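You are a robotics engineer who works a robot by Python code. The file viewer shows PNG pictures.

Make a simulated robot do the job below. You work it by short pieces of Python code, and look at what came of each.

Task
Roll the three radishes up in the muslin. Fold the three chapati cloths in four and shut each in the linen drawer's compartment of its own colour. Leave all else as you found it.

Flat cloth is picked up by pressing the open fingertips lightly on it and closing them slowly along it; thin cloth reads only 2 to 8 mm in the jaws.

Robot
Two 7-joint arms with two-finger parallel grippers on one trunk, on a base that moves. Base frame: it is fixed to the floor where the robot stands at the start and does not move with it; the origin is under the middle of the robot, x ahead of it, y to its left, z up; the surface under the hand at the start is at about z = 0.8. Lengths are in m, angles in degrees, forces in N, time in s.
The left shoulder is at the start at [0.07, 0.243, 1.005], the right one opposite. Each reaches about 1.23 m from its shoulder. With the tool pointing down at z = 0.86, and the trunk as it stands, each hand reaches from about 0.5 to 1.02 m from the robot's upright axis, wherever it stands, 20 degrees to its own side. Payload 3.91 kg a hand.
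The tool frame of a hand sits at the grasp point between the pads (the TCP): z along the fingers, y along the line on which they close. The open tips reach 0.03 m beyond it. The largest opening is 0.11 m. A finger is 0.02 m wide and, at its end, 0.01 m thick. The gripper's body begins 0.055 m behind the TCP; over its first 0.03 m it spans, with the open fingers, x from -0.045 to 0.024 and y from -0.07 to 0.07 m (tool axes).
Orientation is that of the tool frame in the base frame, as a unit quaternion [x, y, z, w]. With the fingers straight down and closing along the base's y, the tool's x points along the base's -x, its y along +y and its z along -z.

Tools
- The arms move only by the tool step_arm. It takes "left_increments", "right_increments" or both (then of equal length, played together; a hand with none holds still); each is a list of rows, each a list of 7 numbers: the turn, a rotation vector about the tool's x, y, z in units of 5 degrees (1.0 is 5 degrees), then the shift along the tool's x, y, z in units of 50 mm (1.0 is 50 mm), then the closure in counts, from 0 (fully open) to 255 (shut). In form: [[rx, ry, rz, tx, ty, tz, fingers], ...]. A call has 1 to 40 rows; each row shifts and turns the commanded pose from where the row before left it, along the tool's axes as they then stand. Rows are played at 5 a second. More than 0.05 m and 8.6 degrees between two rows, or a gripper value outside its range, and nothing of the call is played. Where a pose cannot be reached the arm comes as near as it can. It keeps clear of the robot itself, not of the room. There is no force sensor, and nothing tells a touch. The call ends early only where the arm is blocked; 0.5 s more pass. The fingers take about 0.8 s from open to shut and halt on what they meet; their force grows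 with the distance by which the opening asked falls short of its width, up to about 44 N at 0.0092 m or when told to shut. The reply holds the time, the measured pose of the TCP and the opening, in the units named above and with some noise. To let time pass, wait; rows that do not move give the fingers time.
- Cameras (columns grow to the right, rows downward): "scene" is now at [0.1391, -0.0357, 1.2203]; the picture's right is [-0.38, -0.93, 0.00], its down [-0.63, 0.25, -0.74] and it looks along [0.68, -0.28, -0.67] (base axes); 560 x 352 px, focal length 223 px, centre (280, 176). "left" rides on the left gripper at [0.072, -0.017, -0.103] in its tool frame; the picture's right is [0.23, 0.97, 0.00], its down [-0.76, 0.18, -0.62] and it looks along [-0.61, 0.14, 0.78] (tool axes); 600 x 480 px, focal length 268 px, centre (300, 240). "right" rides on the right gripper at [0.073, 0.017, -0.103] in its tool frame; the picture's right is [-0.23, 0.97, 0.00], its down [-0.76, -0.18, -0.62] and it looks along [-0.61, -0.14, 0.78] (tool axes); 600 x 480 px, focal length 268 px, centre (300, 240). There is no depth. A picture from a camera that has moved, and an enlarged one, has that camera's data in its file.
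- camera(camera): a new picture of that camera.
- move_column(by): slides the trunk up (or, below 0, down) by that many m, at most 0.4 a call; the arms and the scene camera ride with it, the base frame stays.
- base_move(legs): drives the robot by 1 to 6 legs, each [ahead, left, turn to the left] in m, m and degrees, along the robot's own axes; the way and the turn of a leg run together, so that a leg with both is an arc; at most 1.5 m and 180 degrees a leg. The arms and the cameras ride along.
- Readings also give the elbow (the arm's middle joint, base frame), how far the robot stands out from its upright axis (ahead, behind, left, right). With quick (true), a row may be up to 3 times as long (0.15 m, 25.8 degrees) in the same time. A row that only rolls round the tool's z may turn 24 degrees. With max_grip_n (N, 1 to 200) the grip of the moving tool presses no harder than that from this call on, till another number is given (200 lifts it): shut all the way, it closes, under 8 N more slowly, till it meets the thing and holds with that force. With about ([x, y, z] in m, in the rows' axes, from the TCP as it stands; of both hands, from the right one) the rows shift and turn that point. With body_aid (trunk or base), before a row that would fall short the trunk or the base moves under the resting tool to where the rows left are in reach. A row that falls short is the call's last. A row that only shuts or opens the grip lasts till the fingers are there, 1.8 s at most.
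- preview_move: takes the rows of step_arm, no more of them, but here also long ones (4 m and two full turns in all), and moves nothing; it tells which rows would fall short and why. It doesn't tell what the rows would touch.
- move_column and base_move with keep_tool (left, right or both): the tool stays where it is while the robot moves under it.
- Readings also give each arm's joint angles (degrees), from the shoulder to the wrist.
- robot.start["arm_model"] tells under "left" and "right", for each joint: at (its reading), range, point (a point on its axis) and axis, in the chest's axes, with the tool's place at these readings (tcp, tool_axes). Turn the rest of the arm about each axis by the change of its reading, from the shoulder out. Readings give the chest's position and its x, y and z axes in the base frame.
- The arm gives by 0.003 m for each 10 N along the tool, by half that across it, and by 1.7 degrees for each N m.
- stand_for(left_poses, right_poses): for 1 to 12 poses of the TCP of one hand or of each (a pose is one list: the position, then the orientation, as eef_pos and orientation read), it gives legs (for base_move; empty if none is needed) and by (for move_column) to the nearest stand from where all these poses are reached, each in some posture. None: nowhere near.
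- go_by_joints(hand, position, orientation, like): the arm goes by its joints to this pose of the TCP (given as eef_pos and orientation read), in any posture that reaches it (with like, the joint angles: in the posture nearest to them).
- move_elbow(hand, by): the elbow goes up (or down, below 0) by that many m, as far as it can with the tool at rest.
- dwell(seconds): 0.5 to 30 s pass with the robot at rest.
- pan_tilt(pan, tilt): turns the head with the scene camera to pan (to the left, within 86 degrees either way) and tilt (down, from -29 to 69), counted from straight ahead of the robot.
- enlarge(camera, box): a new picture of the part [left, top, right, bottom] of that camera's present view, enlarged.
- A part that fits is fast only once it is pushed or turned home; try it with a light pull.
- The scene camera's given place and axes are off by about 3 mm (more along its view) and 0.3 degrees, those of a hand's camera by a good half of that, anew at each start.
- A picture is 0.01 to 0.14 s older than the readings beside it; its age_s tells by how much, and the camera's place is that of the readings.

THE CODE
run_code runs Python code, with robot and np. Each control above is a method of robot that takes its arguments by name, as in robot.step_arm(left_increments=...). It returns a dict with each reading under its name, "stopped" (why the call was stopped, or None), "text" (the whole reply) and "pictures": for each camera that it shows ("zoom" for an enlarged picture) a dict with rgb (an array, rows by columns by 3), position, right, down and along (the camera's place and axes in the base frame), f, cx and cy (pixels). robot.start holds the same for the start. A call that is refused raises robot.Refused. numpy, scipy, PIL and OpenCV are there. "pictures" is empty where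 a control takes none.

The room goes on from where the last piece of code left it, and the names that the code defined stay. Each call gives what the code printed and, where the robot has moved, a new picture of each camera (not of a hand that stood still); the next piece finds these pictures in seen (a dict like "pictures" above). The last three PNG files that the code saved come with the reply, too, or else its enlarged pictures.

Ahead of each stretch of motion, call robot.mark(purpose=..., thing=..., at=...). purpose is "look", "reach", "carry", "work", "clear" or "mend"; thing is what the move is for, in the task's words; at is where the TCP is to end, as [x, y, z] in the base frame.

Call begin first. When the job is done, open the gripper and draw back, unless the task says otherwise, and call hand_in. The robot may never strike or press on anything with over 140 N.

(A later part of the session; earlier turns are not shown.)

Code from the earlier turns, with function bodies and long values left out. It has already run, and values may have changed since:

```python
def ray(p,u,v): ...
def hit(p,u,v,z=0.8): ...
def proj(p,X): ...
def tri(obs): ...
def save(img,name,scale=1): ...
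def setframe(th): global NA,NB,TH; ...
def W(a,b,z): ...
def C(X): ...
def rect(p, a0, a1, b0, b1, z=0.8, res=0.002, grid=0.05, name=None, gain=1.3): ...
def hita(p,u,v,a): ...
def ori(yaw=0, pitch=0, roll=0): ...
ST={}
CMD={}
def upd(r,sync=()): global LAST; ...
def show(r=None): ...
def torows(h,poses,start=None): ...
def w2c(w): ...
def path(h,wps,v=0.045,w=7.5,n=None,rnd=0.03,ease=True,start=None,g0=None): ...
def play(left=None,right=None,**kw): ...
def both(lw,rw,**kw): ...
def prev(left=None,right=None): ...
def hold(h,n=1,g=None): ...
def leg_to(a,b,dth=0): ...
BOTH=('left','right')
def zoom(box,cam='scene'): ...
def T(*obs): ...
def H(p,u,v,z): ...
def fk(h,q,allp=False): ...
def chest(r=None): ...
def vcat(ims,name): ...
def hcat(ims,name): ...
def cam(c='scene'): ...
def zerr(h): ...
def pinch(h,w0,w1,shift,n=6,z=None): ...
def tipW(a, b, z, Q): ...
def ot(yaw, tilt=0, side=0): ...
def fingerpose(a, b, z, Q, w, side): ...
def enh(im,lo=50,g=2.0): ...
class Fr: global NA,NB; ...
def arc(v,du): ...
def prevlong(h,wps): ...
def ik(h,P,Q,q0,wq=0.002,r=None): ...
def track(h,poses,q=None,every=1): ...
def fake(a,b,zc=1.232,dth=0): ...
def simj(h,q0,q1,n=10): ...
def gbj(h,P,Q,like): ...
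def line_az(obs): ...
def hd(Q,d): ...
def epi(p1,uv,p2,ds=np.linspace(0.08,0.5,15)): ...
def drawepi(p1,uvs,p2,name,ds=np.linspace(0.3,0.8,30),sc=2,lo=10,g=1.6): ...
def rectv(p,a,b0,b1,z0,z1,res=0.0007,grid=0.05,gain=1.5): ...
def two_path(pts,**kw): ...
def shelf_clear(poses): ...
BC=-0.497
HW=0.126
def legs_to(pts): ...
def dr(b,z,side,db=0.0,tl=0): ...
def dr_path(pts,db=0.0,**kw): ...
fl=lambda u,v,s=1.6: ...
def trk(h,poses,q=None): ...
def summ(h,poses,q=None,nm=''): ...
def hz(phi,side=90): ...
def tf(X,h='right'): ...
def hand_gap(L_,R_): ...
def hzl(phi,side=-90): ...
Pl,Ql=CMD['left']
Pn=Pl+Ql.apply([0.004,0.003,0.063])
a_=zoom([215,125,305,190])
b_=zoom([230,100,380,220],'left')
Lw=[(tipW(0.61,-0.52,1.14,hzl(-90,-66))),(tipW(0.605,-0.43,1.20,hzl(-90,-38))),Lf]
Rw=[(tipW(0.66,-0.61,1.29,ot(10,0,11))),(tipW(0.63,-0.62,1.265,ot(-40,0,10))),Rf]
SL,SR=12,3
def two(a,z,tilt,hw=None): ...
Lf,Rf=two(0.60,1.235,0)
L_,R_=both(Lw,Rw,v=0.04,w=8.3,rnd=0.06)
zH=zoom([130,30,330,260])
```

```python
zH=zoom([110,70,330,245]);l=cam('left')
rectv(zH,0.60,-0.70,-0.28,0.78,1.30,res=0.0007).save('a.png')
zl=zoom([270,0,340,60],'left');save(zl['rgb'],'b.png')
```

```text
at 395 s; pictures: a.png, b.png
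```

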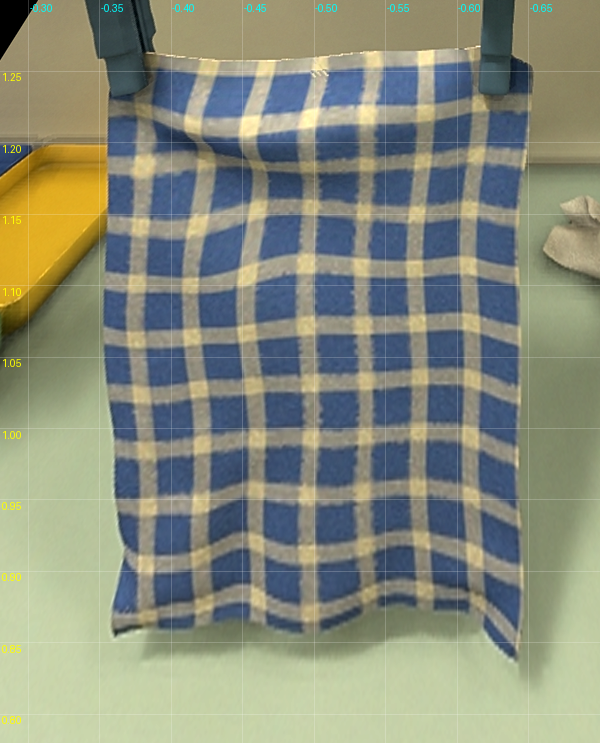

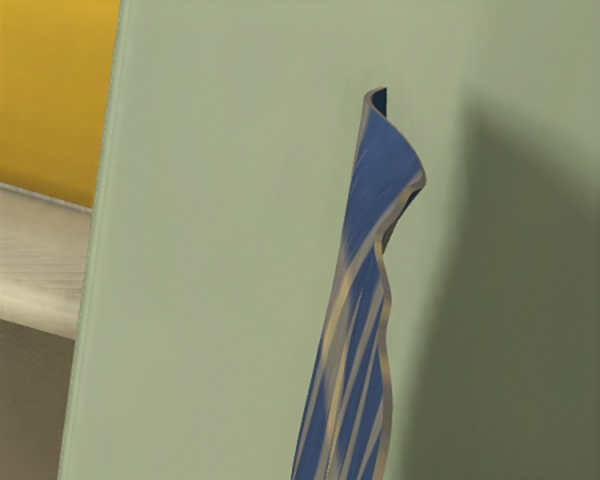

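```python
def two_path(pts,**kw):
    w=[two(*p) for p in pts];return both([x[0] for x in w],[x[1] for x in w],**kw)
L_,R_=two_path([(0.622,1.193,0),(0.665,1.152,4),(0.735,1.085,9),(0.80,1.018,12),(0.845,0.972,7)],v=0.028,rnd=0.03)
summ('left',L_);summ('right',R_);print(shelf_clear(L_),shelf_clear(R_))
if min(shelf_clear(L_),shelf_clear(R_))>=0.02:
    robot.mark(purpose='work',thing='blue chapati cloth',at=[float(x) for x in L_[-1][0]])
    play(L_,R_);show()
    zH=zoom([160,90,320,245]);rect(zH,0.55,0.95,-0.70,-0.28,res=0.0006).save('a.png')
```

```text
n 14 err 0.000 end [ 77.  56. -78. 109.  85. -80. -38.] q4max 131 q5 84..114 q6 -98..-80 q7 -38..-20 step 4 elb [0.49 0.05 1.16]
 n 14 err 0.000 end [  95.   29. -101.  104.  -93.   76.  -15.] q4max 125 q5 -96..-66 q6 76..89 q7 -15..2 step 4 elb [ 0.64 -1.1   1.27]
0.034 0.031
left abz [ 0.8415 -0.3668  1.0017] err [ 0.0001 -0.002   0.0006] 0.3deg w 0.002 q [77.6, 57.0, -78.0, 111.0, 85.2, -79.7, -37.6] elb [0.48   0.0476 1.1625]
right abz [ 0.8406 -0.6244  1.0029] err [-0.0008  0.0002  0.0012] 0.3deg w 0.0016 q [95.9, 29.3, -100.2, 105.4, -93.8, 77.0, -13.7] elb [ 0.6449 -1.1048  1.2698]
t 398.7 stopped None base [-0.0833, -0.6329, -16.0] trunk [-0.674, 0.266]
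at 399 s; pictures: scene, right, left, a.png
```

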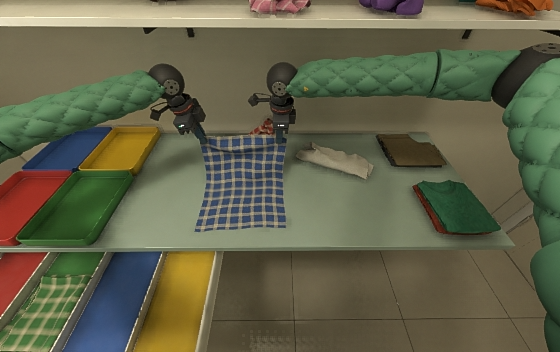

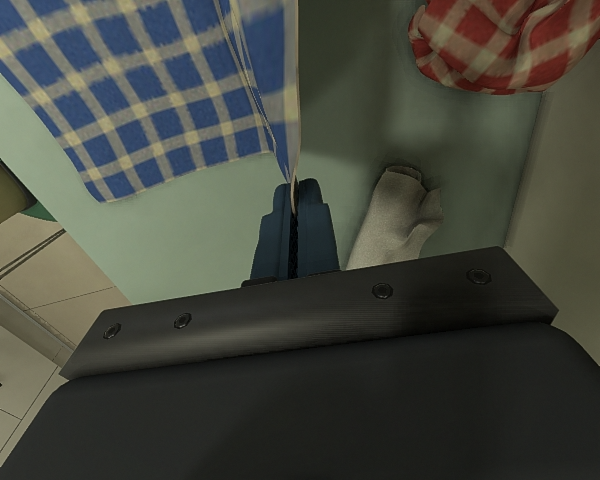

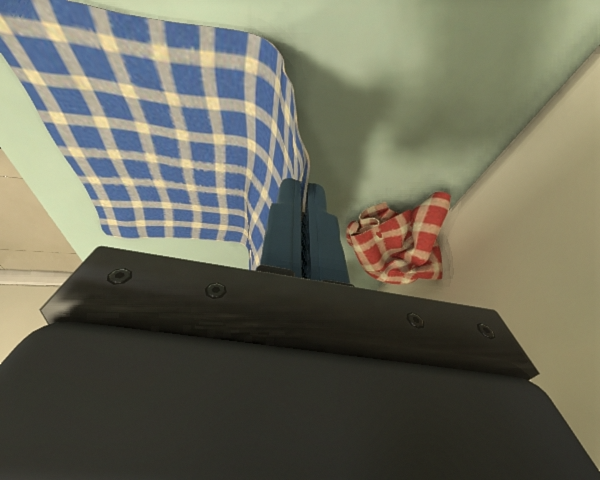

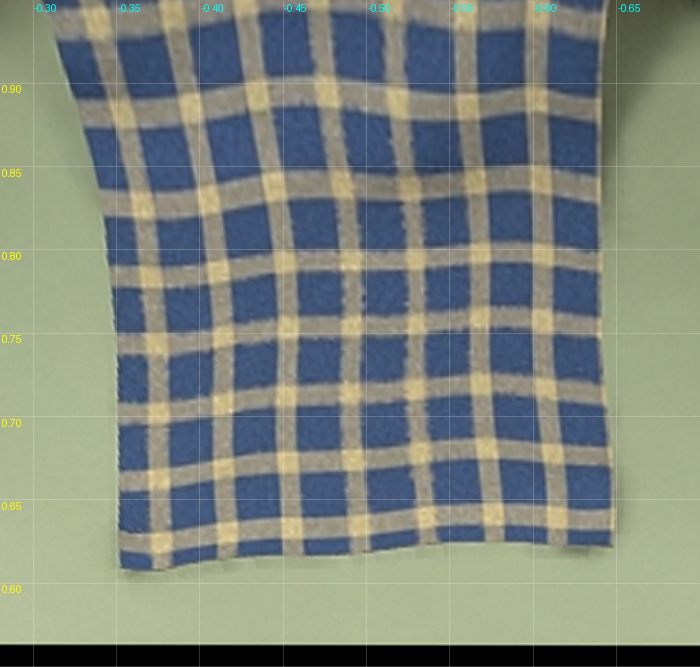

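```python
DA=0.0
def two(a,z,tilt,da=0.0,hw=None):
    hw=HW if hw is None else hw
    return tipW(a-da,BC+hw,z,ot(-90,tilt,-SL)),tipW(a+da,BC-hw,z,ot(-90,tilt,SR))
L_,R_=two_path([(0.79,0.962,12,0.003),(0.705,0.897,24,0.007),(0.660,0.838,30,0.0085),(0.652,0.820,30,0.0085)],v=0.028,rnd=0.03)
summ('left',L_);summ('right',R_);print(shelf_clear(L_),shelf_clear(R_))
robot.mark(purpose='work',thing='blue chapati cloth',at=[float(x) for x in L_[-1][0]])
play(L_,R_);show()
zH=zoom([160,140,320,250]);l=cam('left');rr=cam('right')
hcat([rect(zH,0.55,0.90,-0.70,-0.30,res=0.0007),rect(l,0.55,0.90,-0.70,-0.30,res=0.0007,gain=1.1)],'a.png');rect(rr,0.55,0.90,-0.70,-0.30,res=0.0007).save('b.png')
```

```text
n 11 err 0.000 end [ 57.  72. -87. 139.  35. -59. -14.] q4max 139 q5 35..84 q6 -79..-59 q7 -37..-14 step 7 elb [0.33 0.12 1.11]
 n 11 err 0.000 end [  84.   29. -113.  131. -142.   80.   21.] q4max 131 q5 -142..-96 q6 75..80 q7 -13..21 step 6 elb [ 0.64 -1.1   1.16]
0.069 0.065
left abz [ 0.6296 -0.3661  0.8462] err [ 0.0008 -0.0013  0.0008] 0.4deg w 0.002 q [56.2, 71.8, -86.8, 139.0, 33.5, -59.4, -13.4] elb [0.3291 0.1154 1.1218]
right abz [ 0.6436 -0.6246  0.8475] err [-0.0019 -0.0001  0.0016] 0.3deg w 0.0016 q [84.6, 28.8, -114.4, 131.1, -142.3, 81.0, 22.7] elb [ 0.6423 -1.1049  1.1716]
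t 401.3 stopped None base [-0.0833, -0.6329, -16.0] trunk [-0.678, 0.262]
at 402 s; pictures: scene, right, left, a.png, b.png
```

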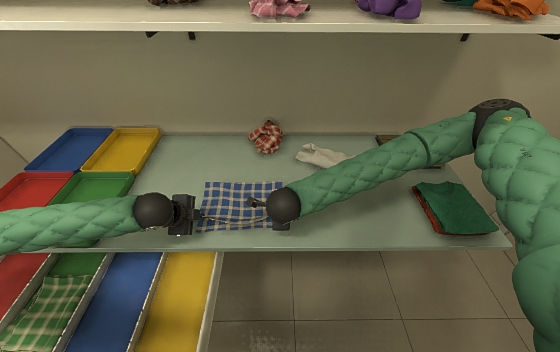

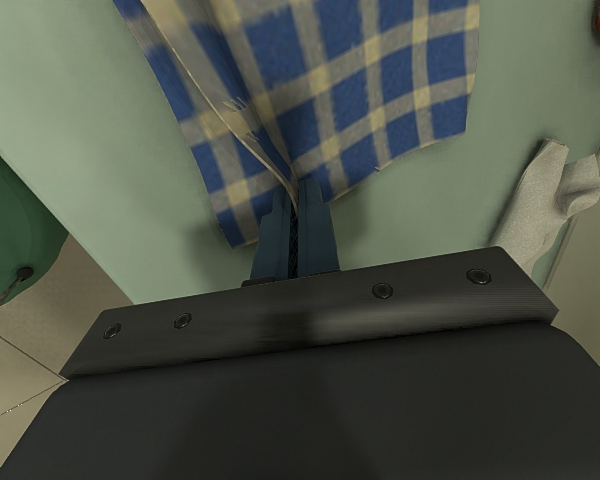

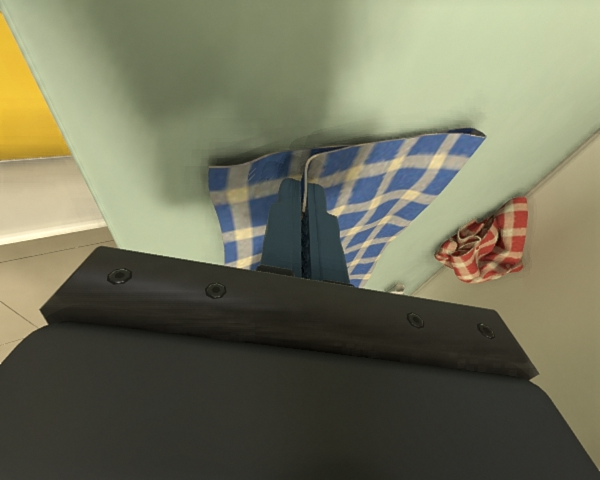

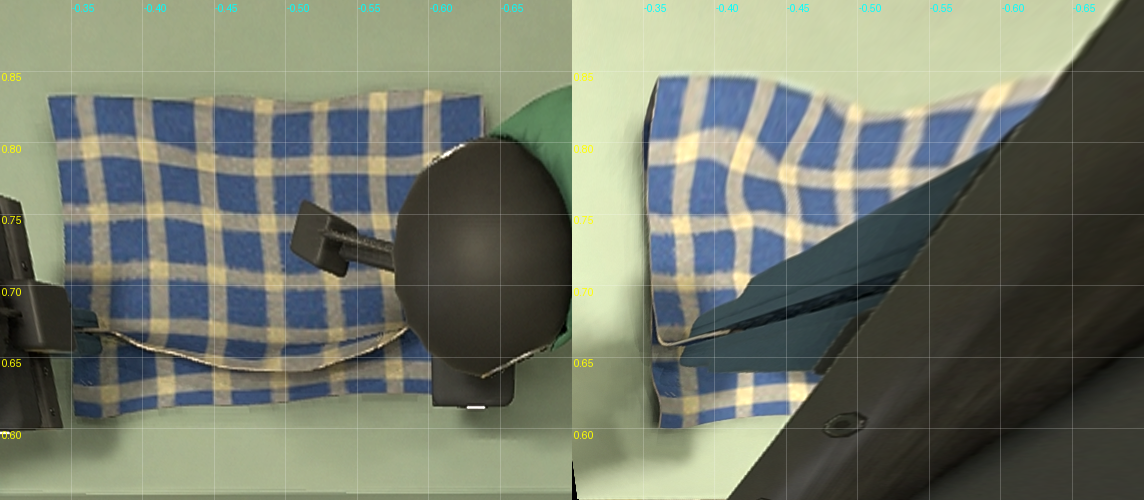

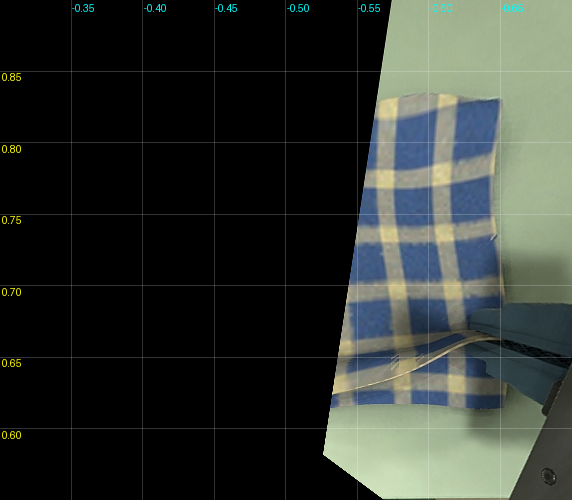

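```python
def rel_seq(a0,da):
    seq=[(a0,0.8135,30,0.0),(a0-0.001,0.815,30,0.02),(a0-0.003,0.817,30,0.026),(a0-0.006,0.8185,30,0.026),(a0-0.014,0.821,30,0.026),(a0-0.026,0.826,29,0.026),(a0-0.038,0.838,27,0.028)]
    L=[];Rr=[]
    for a,z,t,w in seq:
        l_,r_=two(a,z,t,da);L.append((*l_,w2c(w)));Rr.append((*r_,w2c(w)))
    return L,Rr
L1,R1=rel_seq(0.651,0.0085)
bc=-0.500
Lw=[(W(0.60,-0.39,0.92),ot(-62,18,-8),w2c(0.05)),(W(0.612,bc,0.905),ot(0,4),w2c(0.08))]
Rw=[(W(0.66,-0.625,0.92),ot(-62,14,2),w2c(0.05)),(W(0.77,-0.58,0.92),ot(-25,4),w2c(0.07)),(W(0.792,bc,0.905),ot(0),w2c(0.08))]
n=max(len(path('left',Lw,start=L1[-1][:2],g0=L1[-1][2],w=8.2)),len(path('right',Rw,start=R1[-1][:2],g0=R1[-1][2],w=8.2)))
L_=L1+path('left',Lw,start=L1[-1][:2],g0=L1[-1][2],w=8.2,n=n,rnd=0.06);R_=R1+path('right',Rw,start=R1[-1][:2],g0=R1[-1][2],w=8.2,n=n,rnd=0.06)
summ('left',L_);summ('right',R_);print(hand_gap(L_,R_),shelf_clear(L_),shelf_clear(R_));prev(L_,R_)
```

```text
n 20 err 0.000 end [ 58.  46. -74. 134.  65. -99.  82.] q4max 143 q5 33..65 q6 -99..-59 q7 -14..82 step 9 elb [ 0.5  -0.01  1.03]
 n 20 err 0.000 end [  93.   14. -108.   97.  -89.   72.  -98.] q4max 134 q5 -143..-89 q6 69..82 q7 -98..24 step 11 elb [ 0.69 -0.96  1.25]
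[0.133 0.133 0.133 0.133 0.133 0.133 0.133 0.129 0.122 0.113 0.102 0.089
 0.075 0.066 0.061 0.056 0.05  0.043 0.04  0.041] 0.242 0.15
every row is in reach
at 402 s; pictures: scene
```

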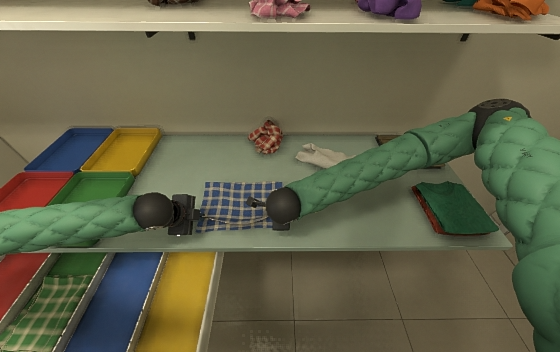

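```python
robot.mark(purpose='reach',thing='blue chapati cloth',at=[float(x) for x in W(0.615,bc,0.83)])
play(L_,R_);show()
zH=zoom([160,140,320,250]);l=cam('left');rr=cam('right')
hcat([rect(zH,0.55,0.90,-0.70,-0.30,res=0.0007),rect(l,0.55,0.90,-0.70,-0.30,res=0.0007,gain=1.1)],'a.png');rect(rr,0.55,0.90,-0.70,-0.30,res=0.0007).save('b.png')
```

```text
left abz [ 0.6127 -0.5007  0.9068] err [ 0.0007 -0.0007  0.0018] 0.3deg w 0.079 q [58.8, 46.9, -74.6, 135.3, 64.8, -98.8, 83.2] elb [ 0.5007 -0.0157  1.0387]
right abz [ 0.792  -0.5022  0.9041] err [ 0.     -0.0022 -0.0009] 0.4deg w 0.079 q [94.9, 13.9, -110.0, 98.5, -88.2, 70.6, -96.5] elb [ 0.6902 -0.9671  1.2666]
t 406.3 stopped None base [-0.0833, -0.6329, -16.0] trunk [-0.678, 0.262]
at 406 s; pictures: scene, right, left, a.png, b.png
```

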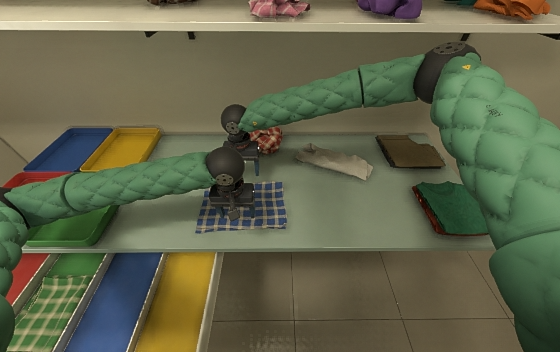

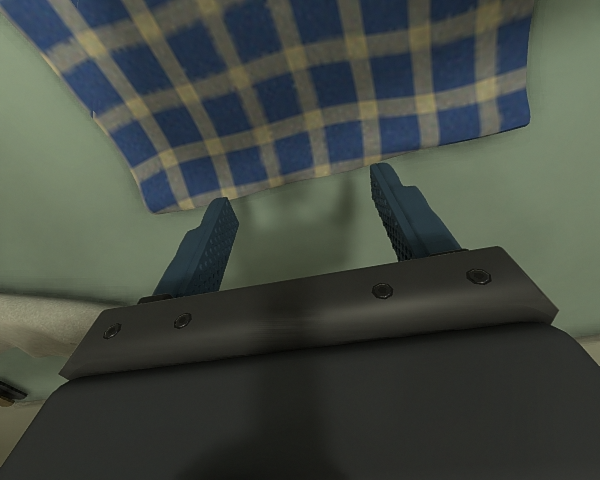

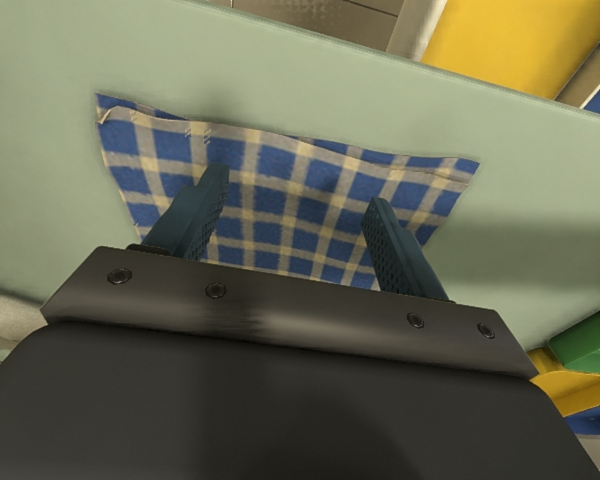

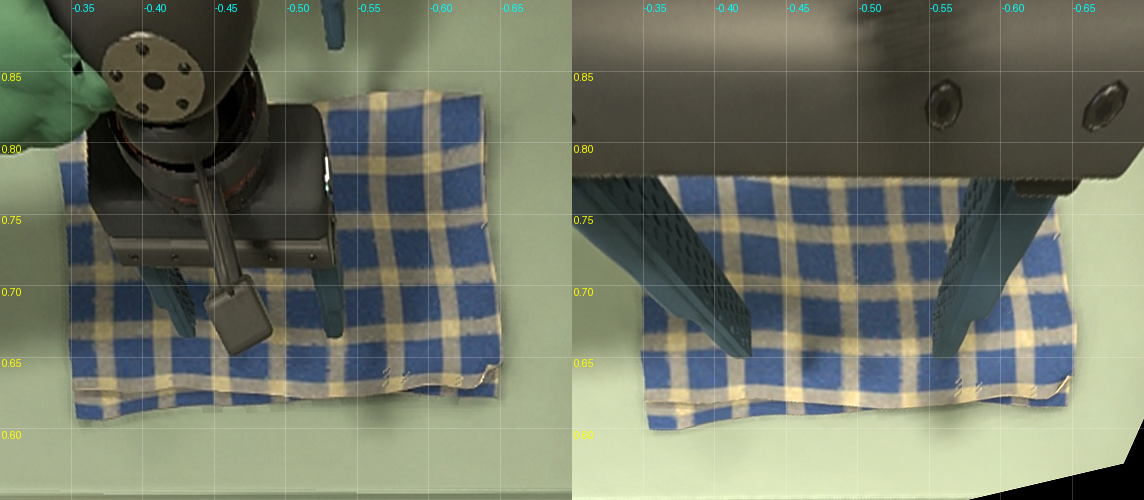

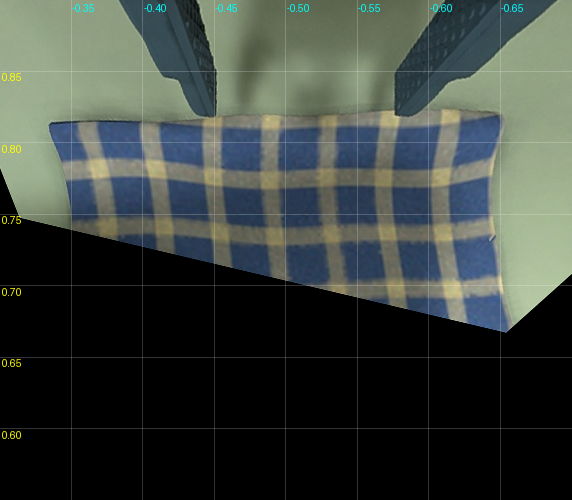

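```python
g8=w2c(0.08)
robot.mark(purpose='reach',thing='blue chapati cloth',at=[float(x) for x in W(0.793,-0.494,0.8325)])
R_=path('right',[(W(0.783,-0.494,0.845),ot(0),g8)],v=0.025)+[(W(a,-0.494,z),ot(0),g8) for a,z in [(0.783,0.837),(0.783,0.8325),(0.784,0.8322),(0.787,0.8322),(0.790,0.8322),(0.793,0.8322),(0.794,0.8322)]]
L_=path('left',[(W(0.612,-0.5005,0.865),ot(0,4),g8)],n=len(R_))
print(hand_gap(L_,R_).min())
play(L_,R_);show()
l=cam('left');zl=zoom([150,70,450,230],'left')
rect(zl,0.585,0.675,-0.60,-0.40,z=0.802,res=0.0002,grid=0.01,gain=1.1).save('a.png')
```

```text
0.027
left abz [ 0.6127 -0.5012  0.8669] err [ 0.0007 -0.0007  0.0019] 0.3deg w 0.079 q [55.9, 47.0, -76.5, 133.6, 60.5, -96.4, 81.9] elb [ 0.4911 -0.0158  1.0185]
right abz [ 0.794  -0.4951  0.8316] err [-0.     -0.0011 -0.0006] 0.4deg w 0.079 q [90.1, 12.1, -112.3, 95.0, -92.2, 67.7, -96.5] elb [ 0.6947 -0.9537  1.2235]
t 408.9 stopped None base [-0.0833, -0.6329, -16.0] trunk [-0.678, 0.262]
at 409 s; pictures: scene, right, left, a.png
```

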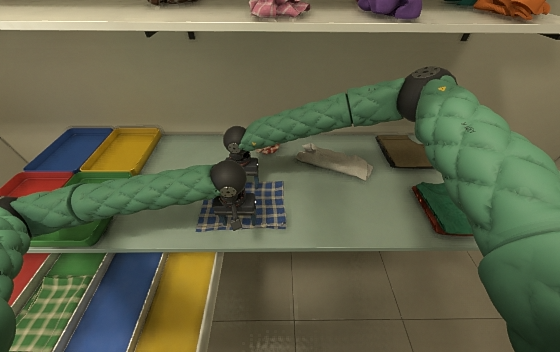

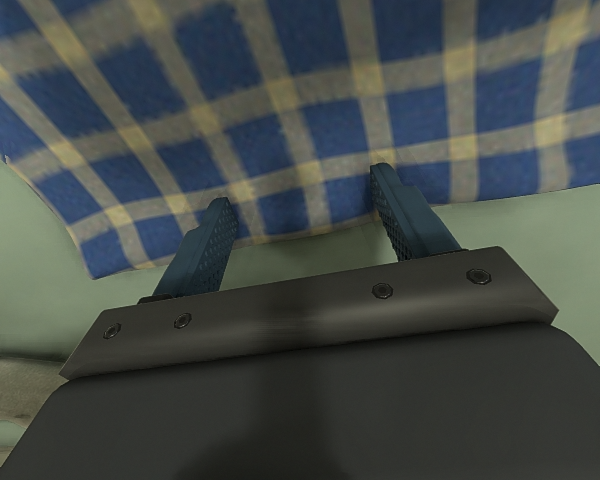

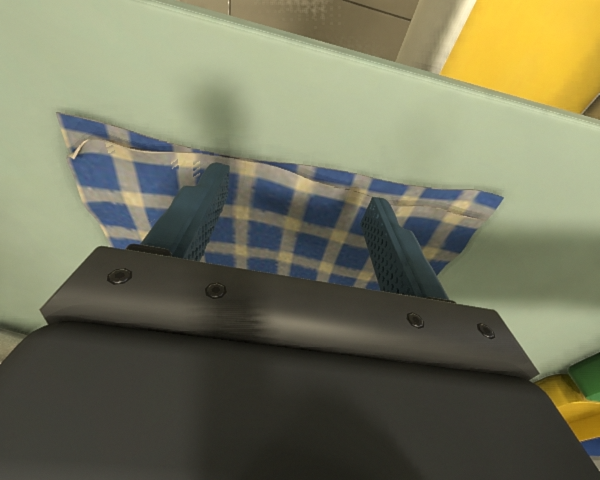

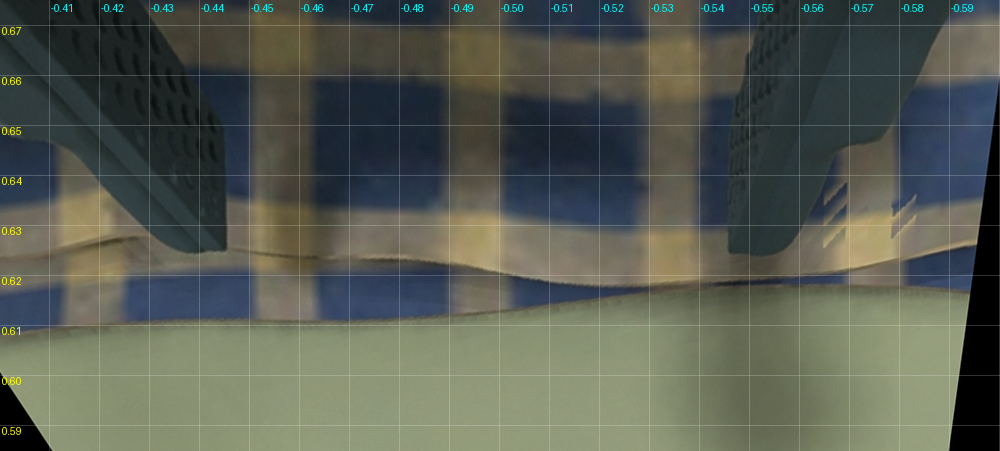

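```python
R_=[(W(a,-0.494,0.8325),ot(y),g8) for a,y in [(0.7965,1.2),(0.799,2.4),(0.801,3.2)]]
play(right=R_);show()
l=cam('left');zl=zoom([150,70,450,230],'left');zs=zoom([195,205,285,240])
im1=rect(zl,0.595,0.655,-0.60,-0.40,z=0.802,res=0.0002,grid=0.01,gain=1.1);im2=rect(zs,0.595,0.655,-0.60,-0.40,z=0.802,res=0.0002,grid=0.01,gain=1.3)
save(np.vstack([np.array(im1),np.array(im2)]),'a.png')
rr=cam('right');rect(rr,0.70,0.88,-0.68,-0.32,z=0.805,res=0.0005).save('b.png')
```

```text
left abz [ 0.6128 -0.5012  0.8669] err [ 0.0008 -0.0007  0.0019] 0.3deg w 0.079 q [55.9, 47.0, -76.5, 133.6, 60.5, -96.4, 81.9] elb [ 0.4911 -0.0158  1.0185]
right abz [ 0.8015 -0.4957  0.8329] err [ 0.0005 -0.0017  0.0004] 0.4deg w 0.079 q [90.0, 12.0, -112.2, 94.0, -91.9, 67.8, -100.7] elb [ 0.6953 -0.9508  1.2205]
t 409.8 stopped None base [-0.0833, -0.6329, -16.0] trunk [-0.678, 0.262]
at 410 s; pictures: scene, right, a.png, b.png
```

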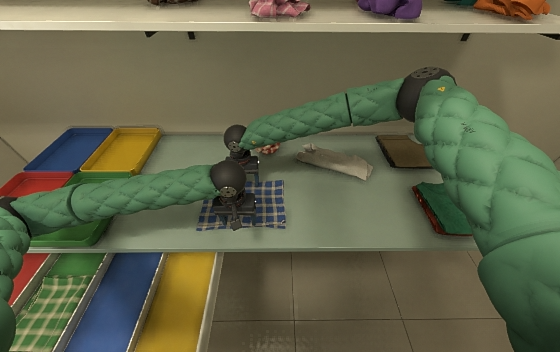

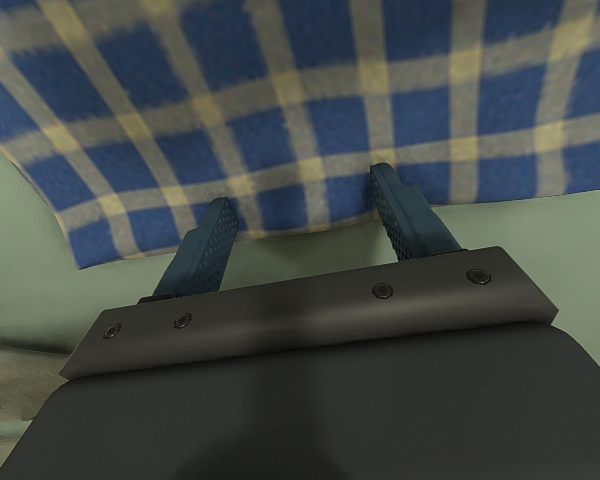

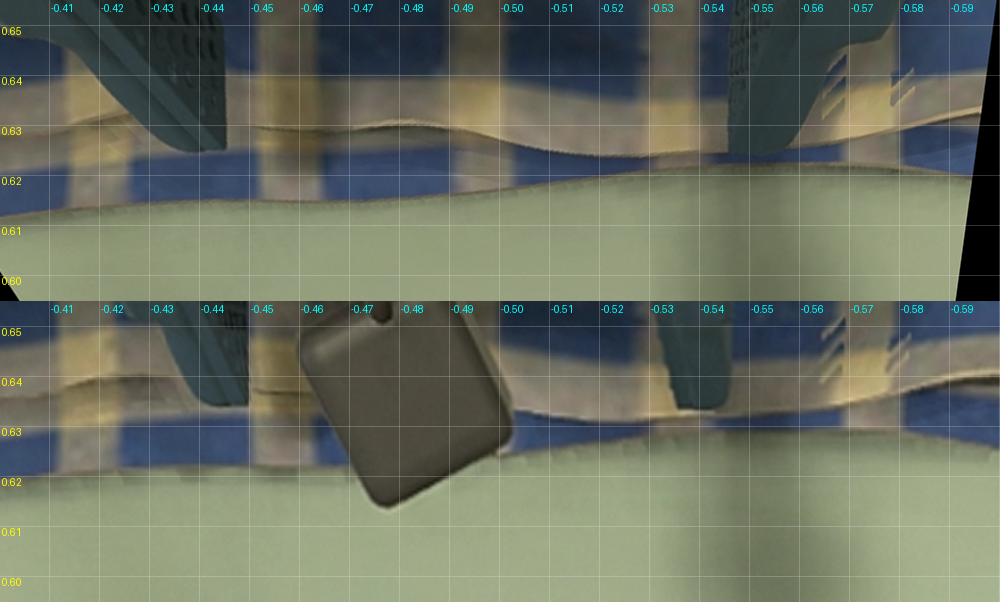

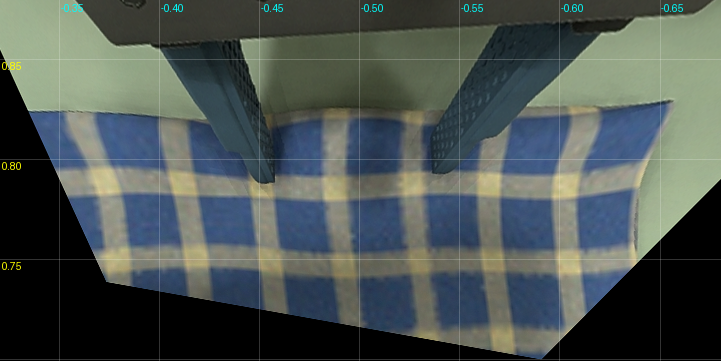

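```python
robot.mark(purpose='work',thing='blue chapati cloth',at=[float(x) for x in W(0.625,-0.5005,0.8295)])
L_=path('left',[(W(0.624,-0.5005,0.842),ot(0,4),g8)],n=2,ease=False)+[(W(0.625,-0.5005,z),ot(0,4),g8) for z in (0.834,0.830,0.8288)]
R_=[(W(0.801,-0.494,z),ot(3.2),g8) for z in (0.8325,0.832,0.831,0.830,0.8295)]
N=14
for i in range(1,N+1):
    t=i/N;w=max(0.08*(1-t*1.04),0)
    L_.append((W(0.625,-0.5005,0.8288+0.0008*t),ot(0,4),w2c(w)));R_.append((W(0.801,-0.494,0.8295),ot(3.2*(1-t)),w2c(w)))
for k in (1,2):
    L_.append((W(0.625,-0.5005,0.8296+0.0005*k),ot(0,4),255));R_.append((W(0.801,-0.494,0.8295+0.0005*k),ot(0),255))
play(L_,R_);show()
zl=zoom([200,100,400,260],'left');zr=zoom([200,100,400,260],'right');zs=zoom([185,165,305,245])
hcat([zl['rgb'],enh(zr['rgb'],10,1.5)],'a.png');save(enh(zs['rgb'],10,1.5),'b.png',1.6)
```

```text
left abz [ 0.6265 -0.4993  0.8328] err [0.0015 0.0012 0.0022] 0.2deg w 0.0044 q [54.3, 46.8, -78.0, 130.5, 57.6, -93.5, 79.8] elb [ 0.4863 -0.0168  1.008 ]
right abz [ 0.8002 -0.4954  0.8313] err [-0.0008 -0.0014  0.0008] 0.3deg w 0.0044 q [90.6, 11.6, -113.2, 93.9, -91.2, 66.8, -97.7] elb [ 0.6933 -0.9461  1.2239]
t 414.2 stopped None base [-0.0833, -0.6329, -16.0] trunk [-0.678, 0.262]
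at 414 s; pictures: scene, right, left, a.png, b.png
```

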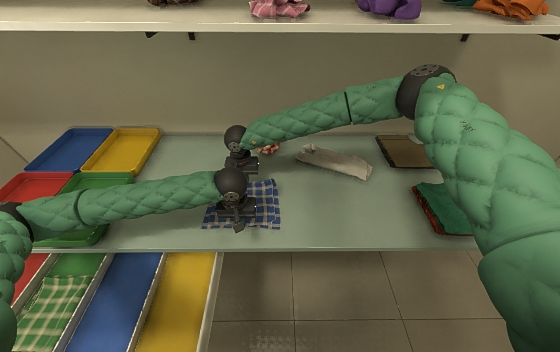

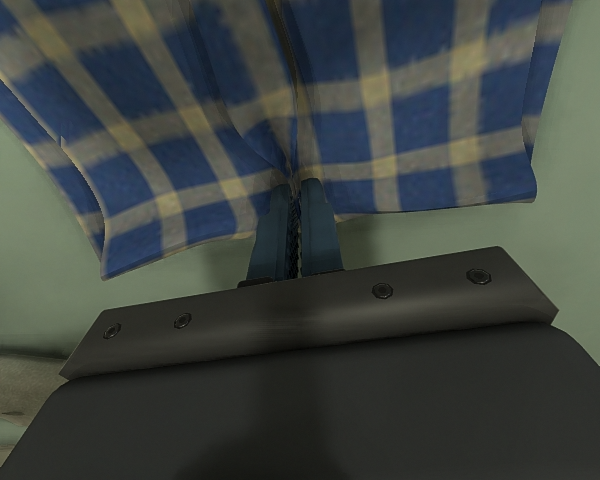

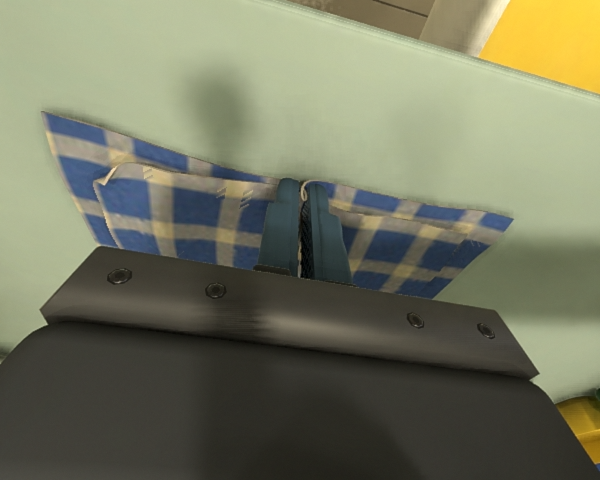

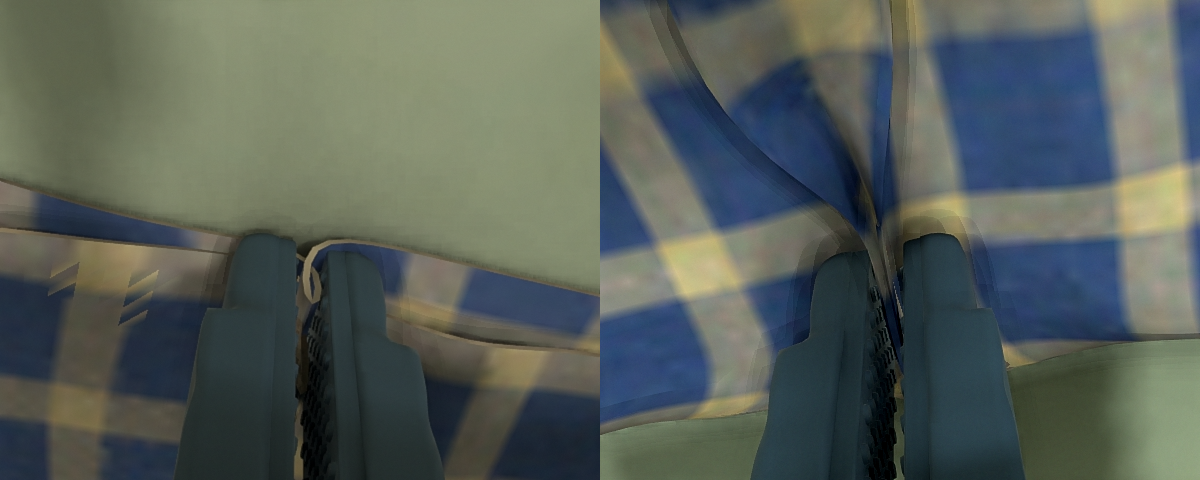

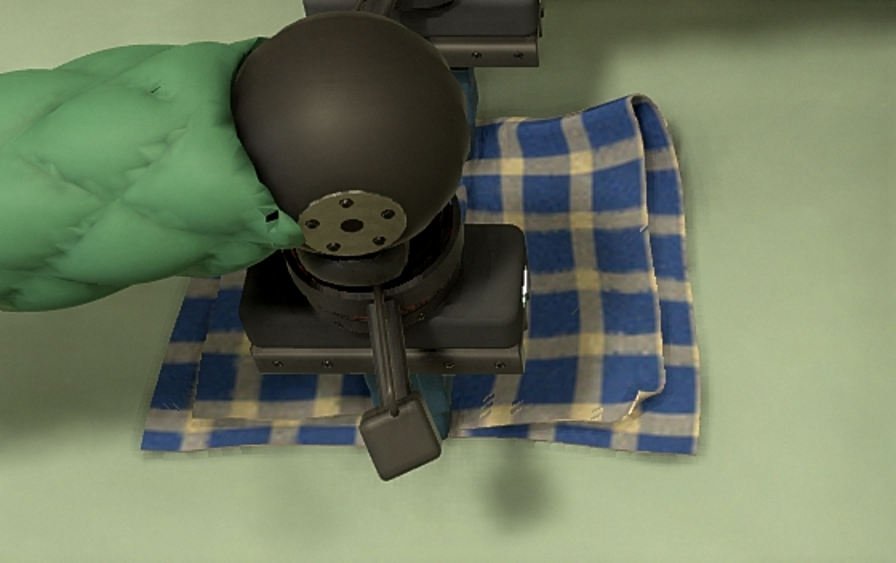

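```python
robot.mark(purpose='work',thing='blue chapati cloth',at=[float(x) for x in W(0.626,-0.497,1.01)])
L_,R_=both([(W(0.626,-0.4995,0.87),ot(0,4)),(W(0.626,-0.497,1.01),ot(0,4))],[(W(0.80,-0.495,0.87),ot(0)),(W(0.799,-0.497,1.01),ot(0))],v=0.024)
summ('left',L_);summ('right',R_);print(shelf_clear(R_))
play(L_,R_);show()
zl=zoom([200,60,400,220],'left');zr=zoom([200,0,420,200],'right');zs=zoom([190,130,290,215])
hcat([zl['rgb'],enh(zr['rgb'],10,1.5)],'a.png');save(enh(zs['rgb'],10,1.5),'b.png',1.6)
```

```text
n 9 err 0.000 end [  66.   46.  -68.  135.   77. -104.   84.] q4max 135 q5 59..77 q6 -104..-94 q7 80..84 step 3 elb [ 0.53 -0.02  1.08]
 n 9 err 0.000 end [ 100.   15. -106.   98.  -81.   75.  -99.] q4max 98 q5 -91..-81 q6 67..75 q7 -99..-99 step 1 elb [ 0.68 -0.97  1.32]
0.051
left abz [ 0.6251 -0.4994  1.0098] err [-0.0009 -0.0024 -0.0002] 0.3deg w 0.0044 q [69.8, 46.9, -71.9, 136.4, 77.8, -101.8, 85.5] elb [ 0.5334 -0.0153  1.1095]
right abz [ 0.7978 -0.4977  1.012 ] err [-0.0012 -0.0007  0.002 ] 0.3deg w 0.004 q [100.6, 15.0, -105.0, 99.3, -82.0, 76.3, -97.9] elb [ 0.6813 -0.9772  1.3232]
t 417.0 stopped None base [-0.0833, -0.6329, -16.0] trunk [-0.678, 0.262]
at 417 s; pictures: scene, right, left, a.png, b.png
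```

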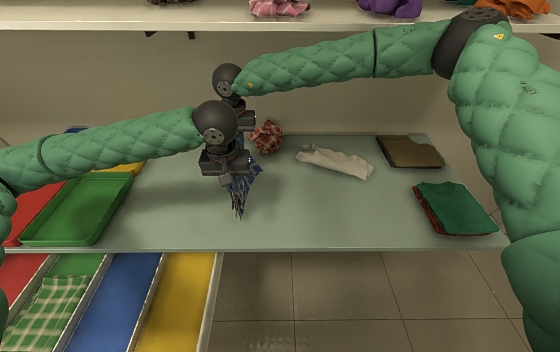

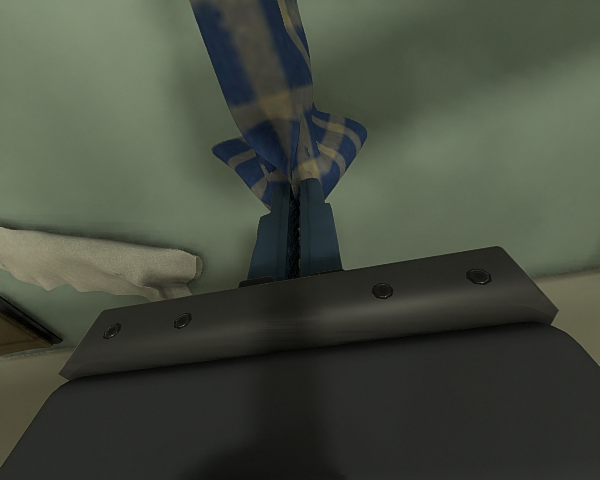

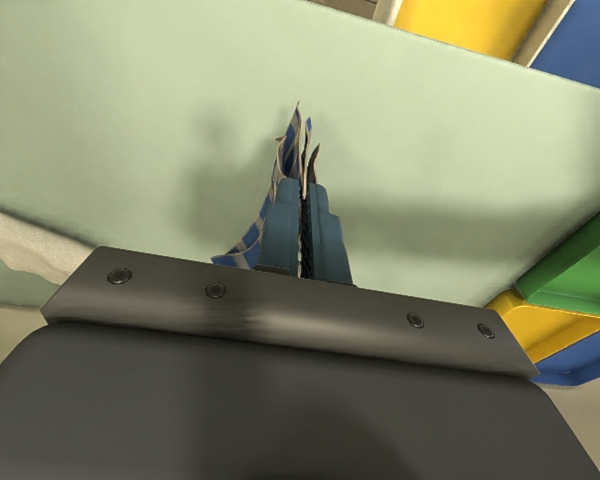

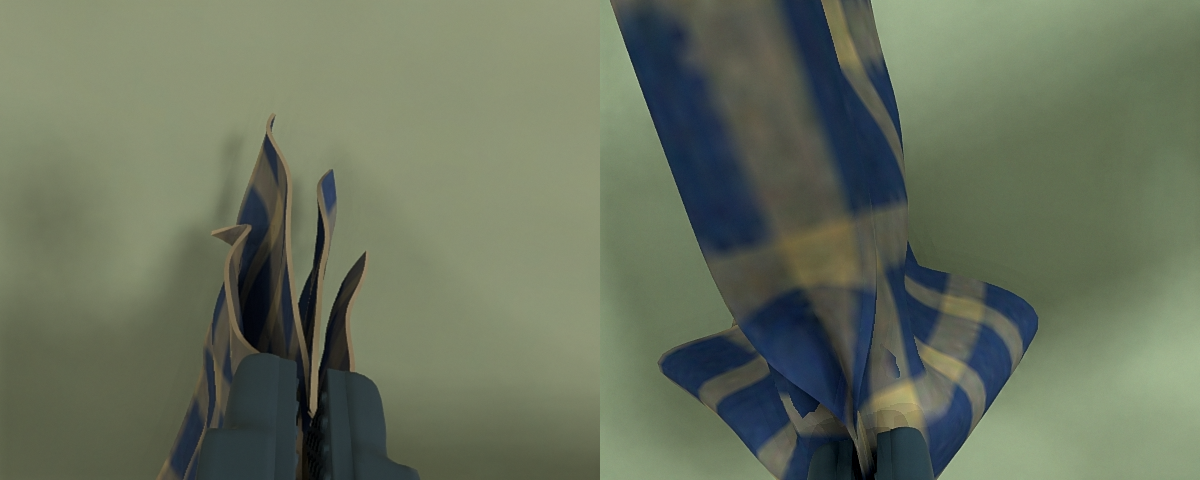

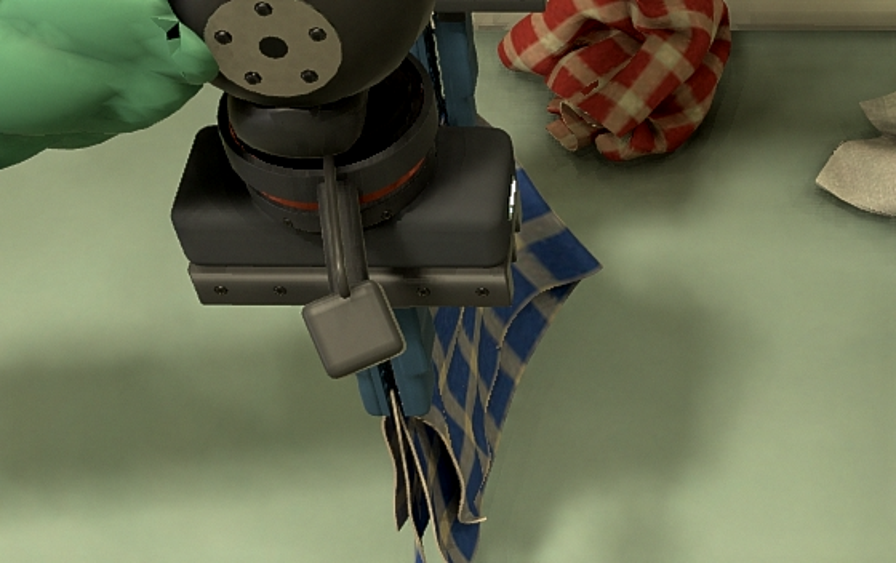

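```python
l=seen['left']
A=T((zs,600/1.6,267/1.6),(zr,60,363),(l,212,259))
print(A-np.array([0.798,-0.498,0.982]))
for z in (0.88,0.89,0.90): print(H(zr,438,320,z)-np.array([0.798,-0.498,0.982]))
zs2=zoom([215,185,265,225]);save(enh(zs2['rgb'],10,1.5),'b.png',1.6)
print(T((zl,273,114),(zs2,280,300)))
```

```text
[ 0.7852 -0.5671  0.905 ] [array([-1.3,  4.8]), array([4.7, 0.3]), array([-2.9,  3.1])]
[-0.0128 -0.0691 -0.077 ]
[ 0.0103  0.0566 -0.102 ]
[ 0.0068  0.0549 -0.092 ]
[ 0.0033  0.0532 -0.082 ]
[ 0.6036 -0.5103  0.8875] [array([ 4.9, -1.3]), array([ 3.4, -1.6])]
[ 0.6036 -0.5103  0.8875]
at 418 s; pictures: b.png
```

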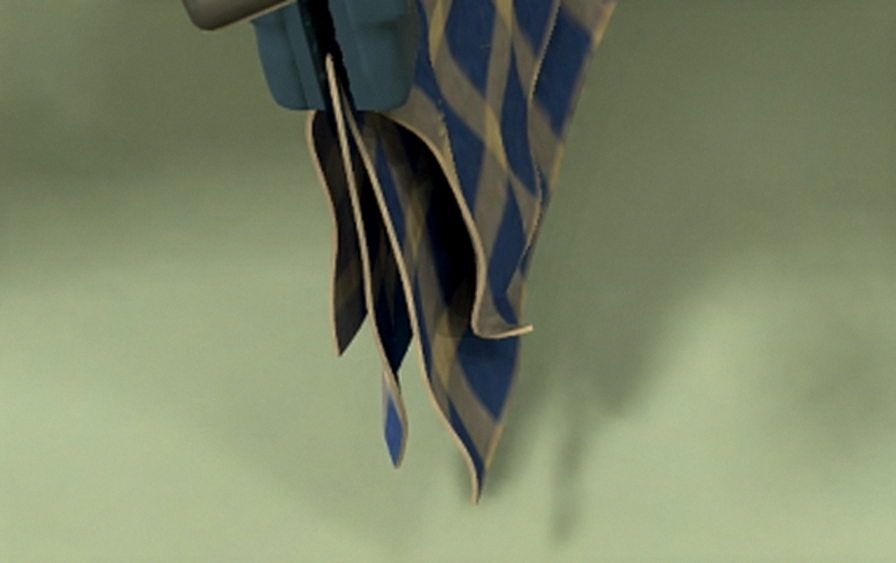

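```python
legs=legs_to([(-0.04,-0.59),(-0.215,-0.22)]);print(legs)
robot.mark(purpose='carry',thing='blue chapati cloth',at=[float(x) for x in W(0.31,-0.195,0.726)])
r=robot.base_move(legs=legs);upd(r,BOTH);show();print(C(r['robot x, y, heading'][:2]+[0]))
l=cam('left');z1=zoom([115,165,395,300])
i1=rect(z1,0.15,0.65,-0.45,0.36,z=0.725,res=0.001);i2=rect(l,0.15,0.65,-0.45,0.36,z=0.725,res=0.001,gain=1.0)
save(np.vstack([np.array(i1),np.array(i2)]),'a.png')
```

```text
[[-0.13025786487733532, 0.04107824657081671, 0.0], [-0.17757880168368986, 0.36876926280885286, 0.0]]
left abz [ 0.3166 -0.0881  1.0099] err [0. 0. 0.] 0.0deg w 0.0044 q [69.9, 46.6, -72.0, 136.1, 77.7, -101.9, 85.6] elb [0.2283 0.3928 1.1078]
right abz [ 0.4889 -0.0862  1.0106] err [0. 0. 0.] 0.0deg w 0.004 q [100.6, 15.1, -105.1, 99.3, -82.1, 76.3, -98.1] elb [ 0.3686 -0.5667  1.321 ]
t 421.9 stopped None base [-0.2701, -0.146, -15.9] trunk [-0.678, 0.262]
[-0.2209 -0.2133  0.    ]
at 422 s; pictures: scene, right, left, a.png
```

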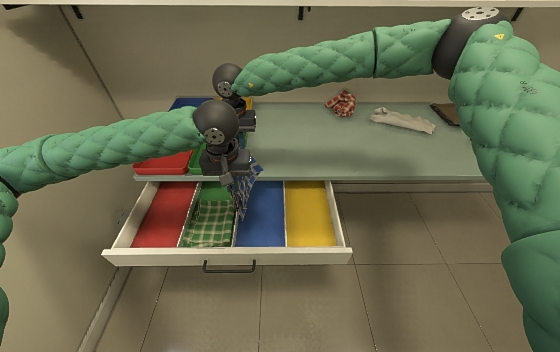

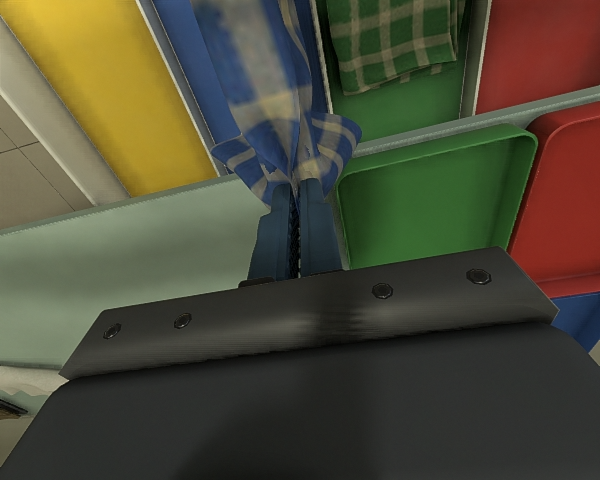

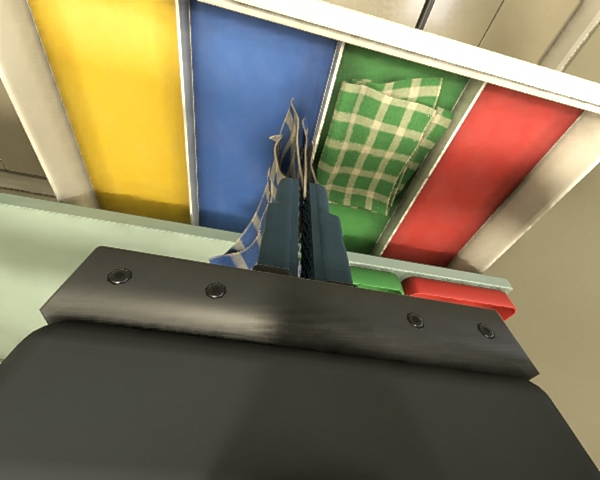

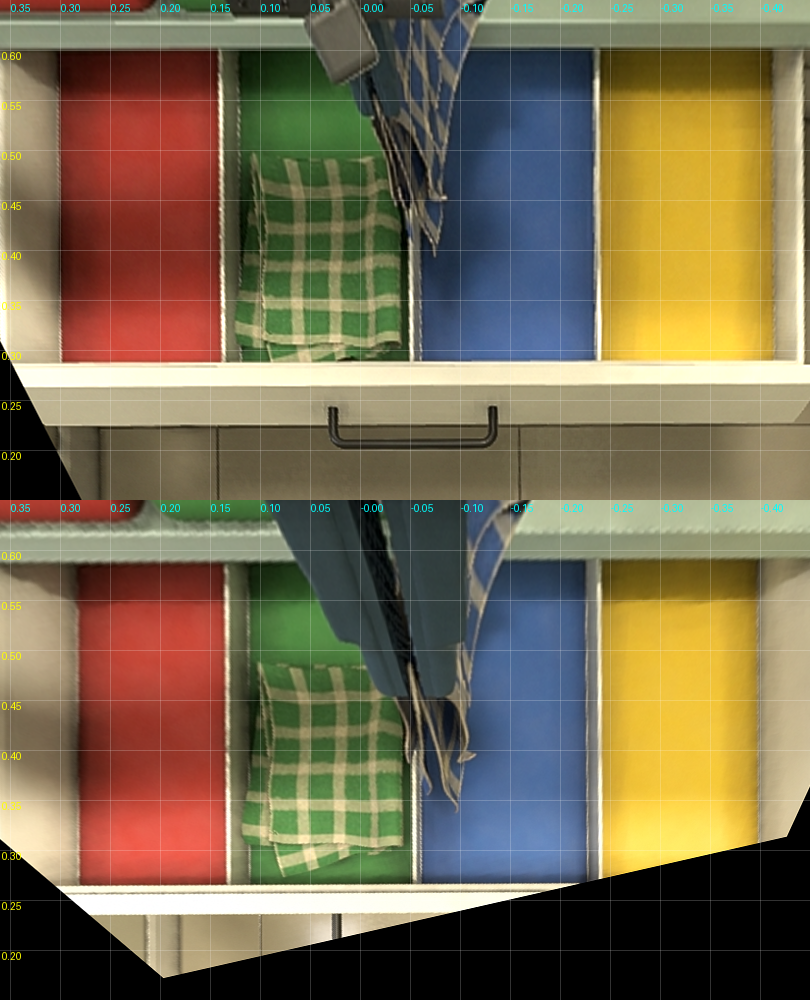

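```python
AN,AF=0.313,0.486
def dr2(b,zn,zf,sn,sf,db,tl=0):
    return tipW(AN,b+db,zn,ot(0,tl,sn)),tipW(AF,b+db,zf,ot(0,0,sf))
def dr2_path(pts,db,**kw):
    w=[dr2(*p[:5],db,p[5] if len(p)>5 else 0) for p in pts]
    return both([x[0] for x in w],[x[1] for x in w],**kw)
DB=-0.186
L_,R_=dr2_path([(0.210,0.885,0.875,6,18,3),(0.195,0.830,0.815,9,26,2),(0.155,0.815,0.797,11,26,1),(0.105,0.800,0.787,12,24,0),(0.070,0.782,0.774,12,21,0)],DB,v=0.025,rnd=0.02)
summ('left',L_);summ('right',R_);print(hand_gap(L_,R_).min());prev(L_,R_)
robot.mark(purpose='carry',thing='blue chapati cloth',at=[float(x) for x in dr2(-0.01,0.696,0.696,12,12,DB)[0][0]])
play(L_,R_);show()
zl=zoom([220,80,450,290],'left');zr=zoom([190,0,450,240],'right')
hcat([zl['rgb'],enh(zr['rgb'],10,1.6)],'z.png')
```

```text
n 15 err 0.000 end [  59.   38.  -85.  124.   61. -104.   85.] q4max 135 q5 61..77 q6 -104..-98 q7 75..85 step 3 elb [0.24 0.33 1.  ]
 n 15 err 0.000 end [  82.   24. -108.   99.  -95.   50. -106.] q4max 99 q5 -95..-83 q6 47..74 q7 -106..-98 step 3 elb [ 0.35 -0.64  1.16]
0.027
every row is in reach
left abz [ 0.3123 -0.1215  0.8121] err [-0.0007  0.0007  0.0008] 0.3deg w 0.0044 q [58.6, 38.6, -85.1, 125.9, 59.8, -104.2, 85.7] elb [0.2349 0.3315 1.008 ]
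right abz [ 0.4863 -0.1291  0.8   ] err [ 0.0003 -0.0023 -0.002 ] 0.5deg w 0.004 q [82.6, 24.3, -107.8, 100.3, -96.4, 50.0, -103.9] elb [ 0.3514 -0.6521  1.1566]
t 428.1 stopped None base [-0.27, -0.1465, -15.9] trunk [-0.678, 0.262]
at 428 s; pictures: scene, right, left, z.png
```

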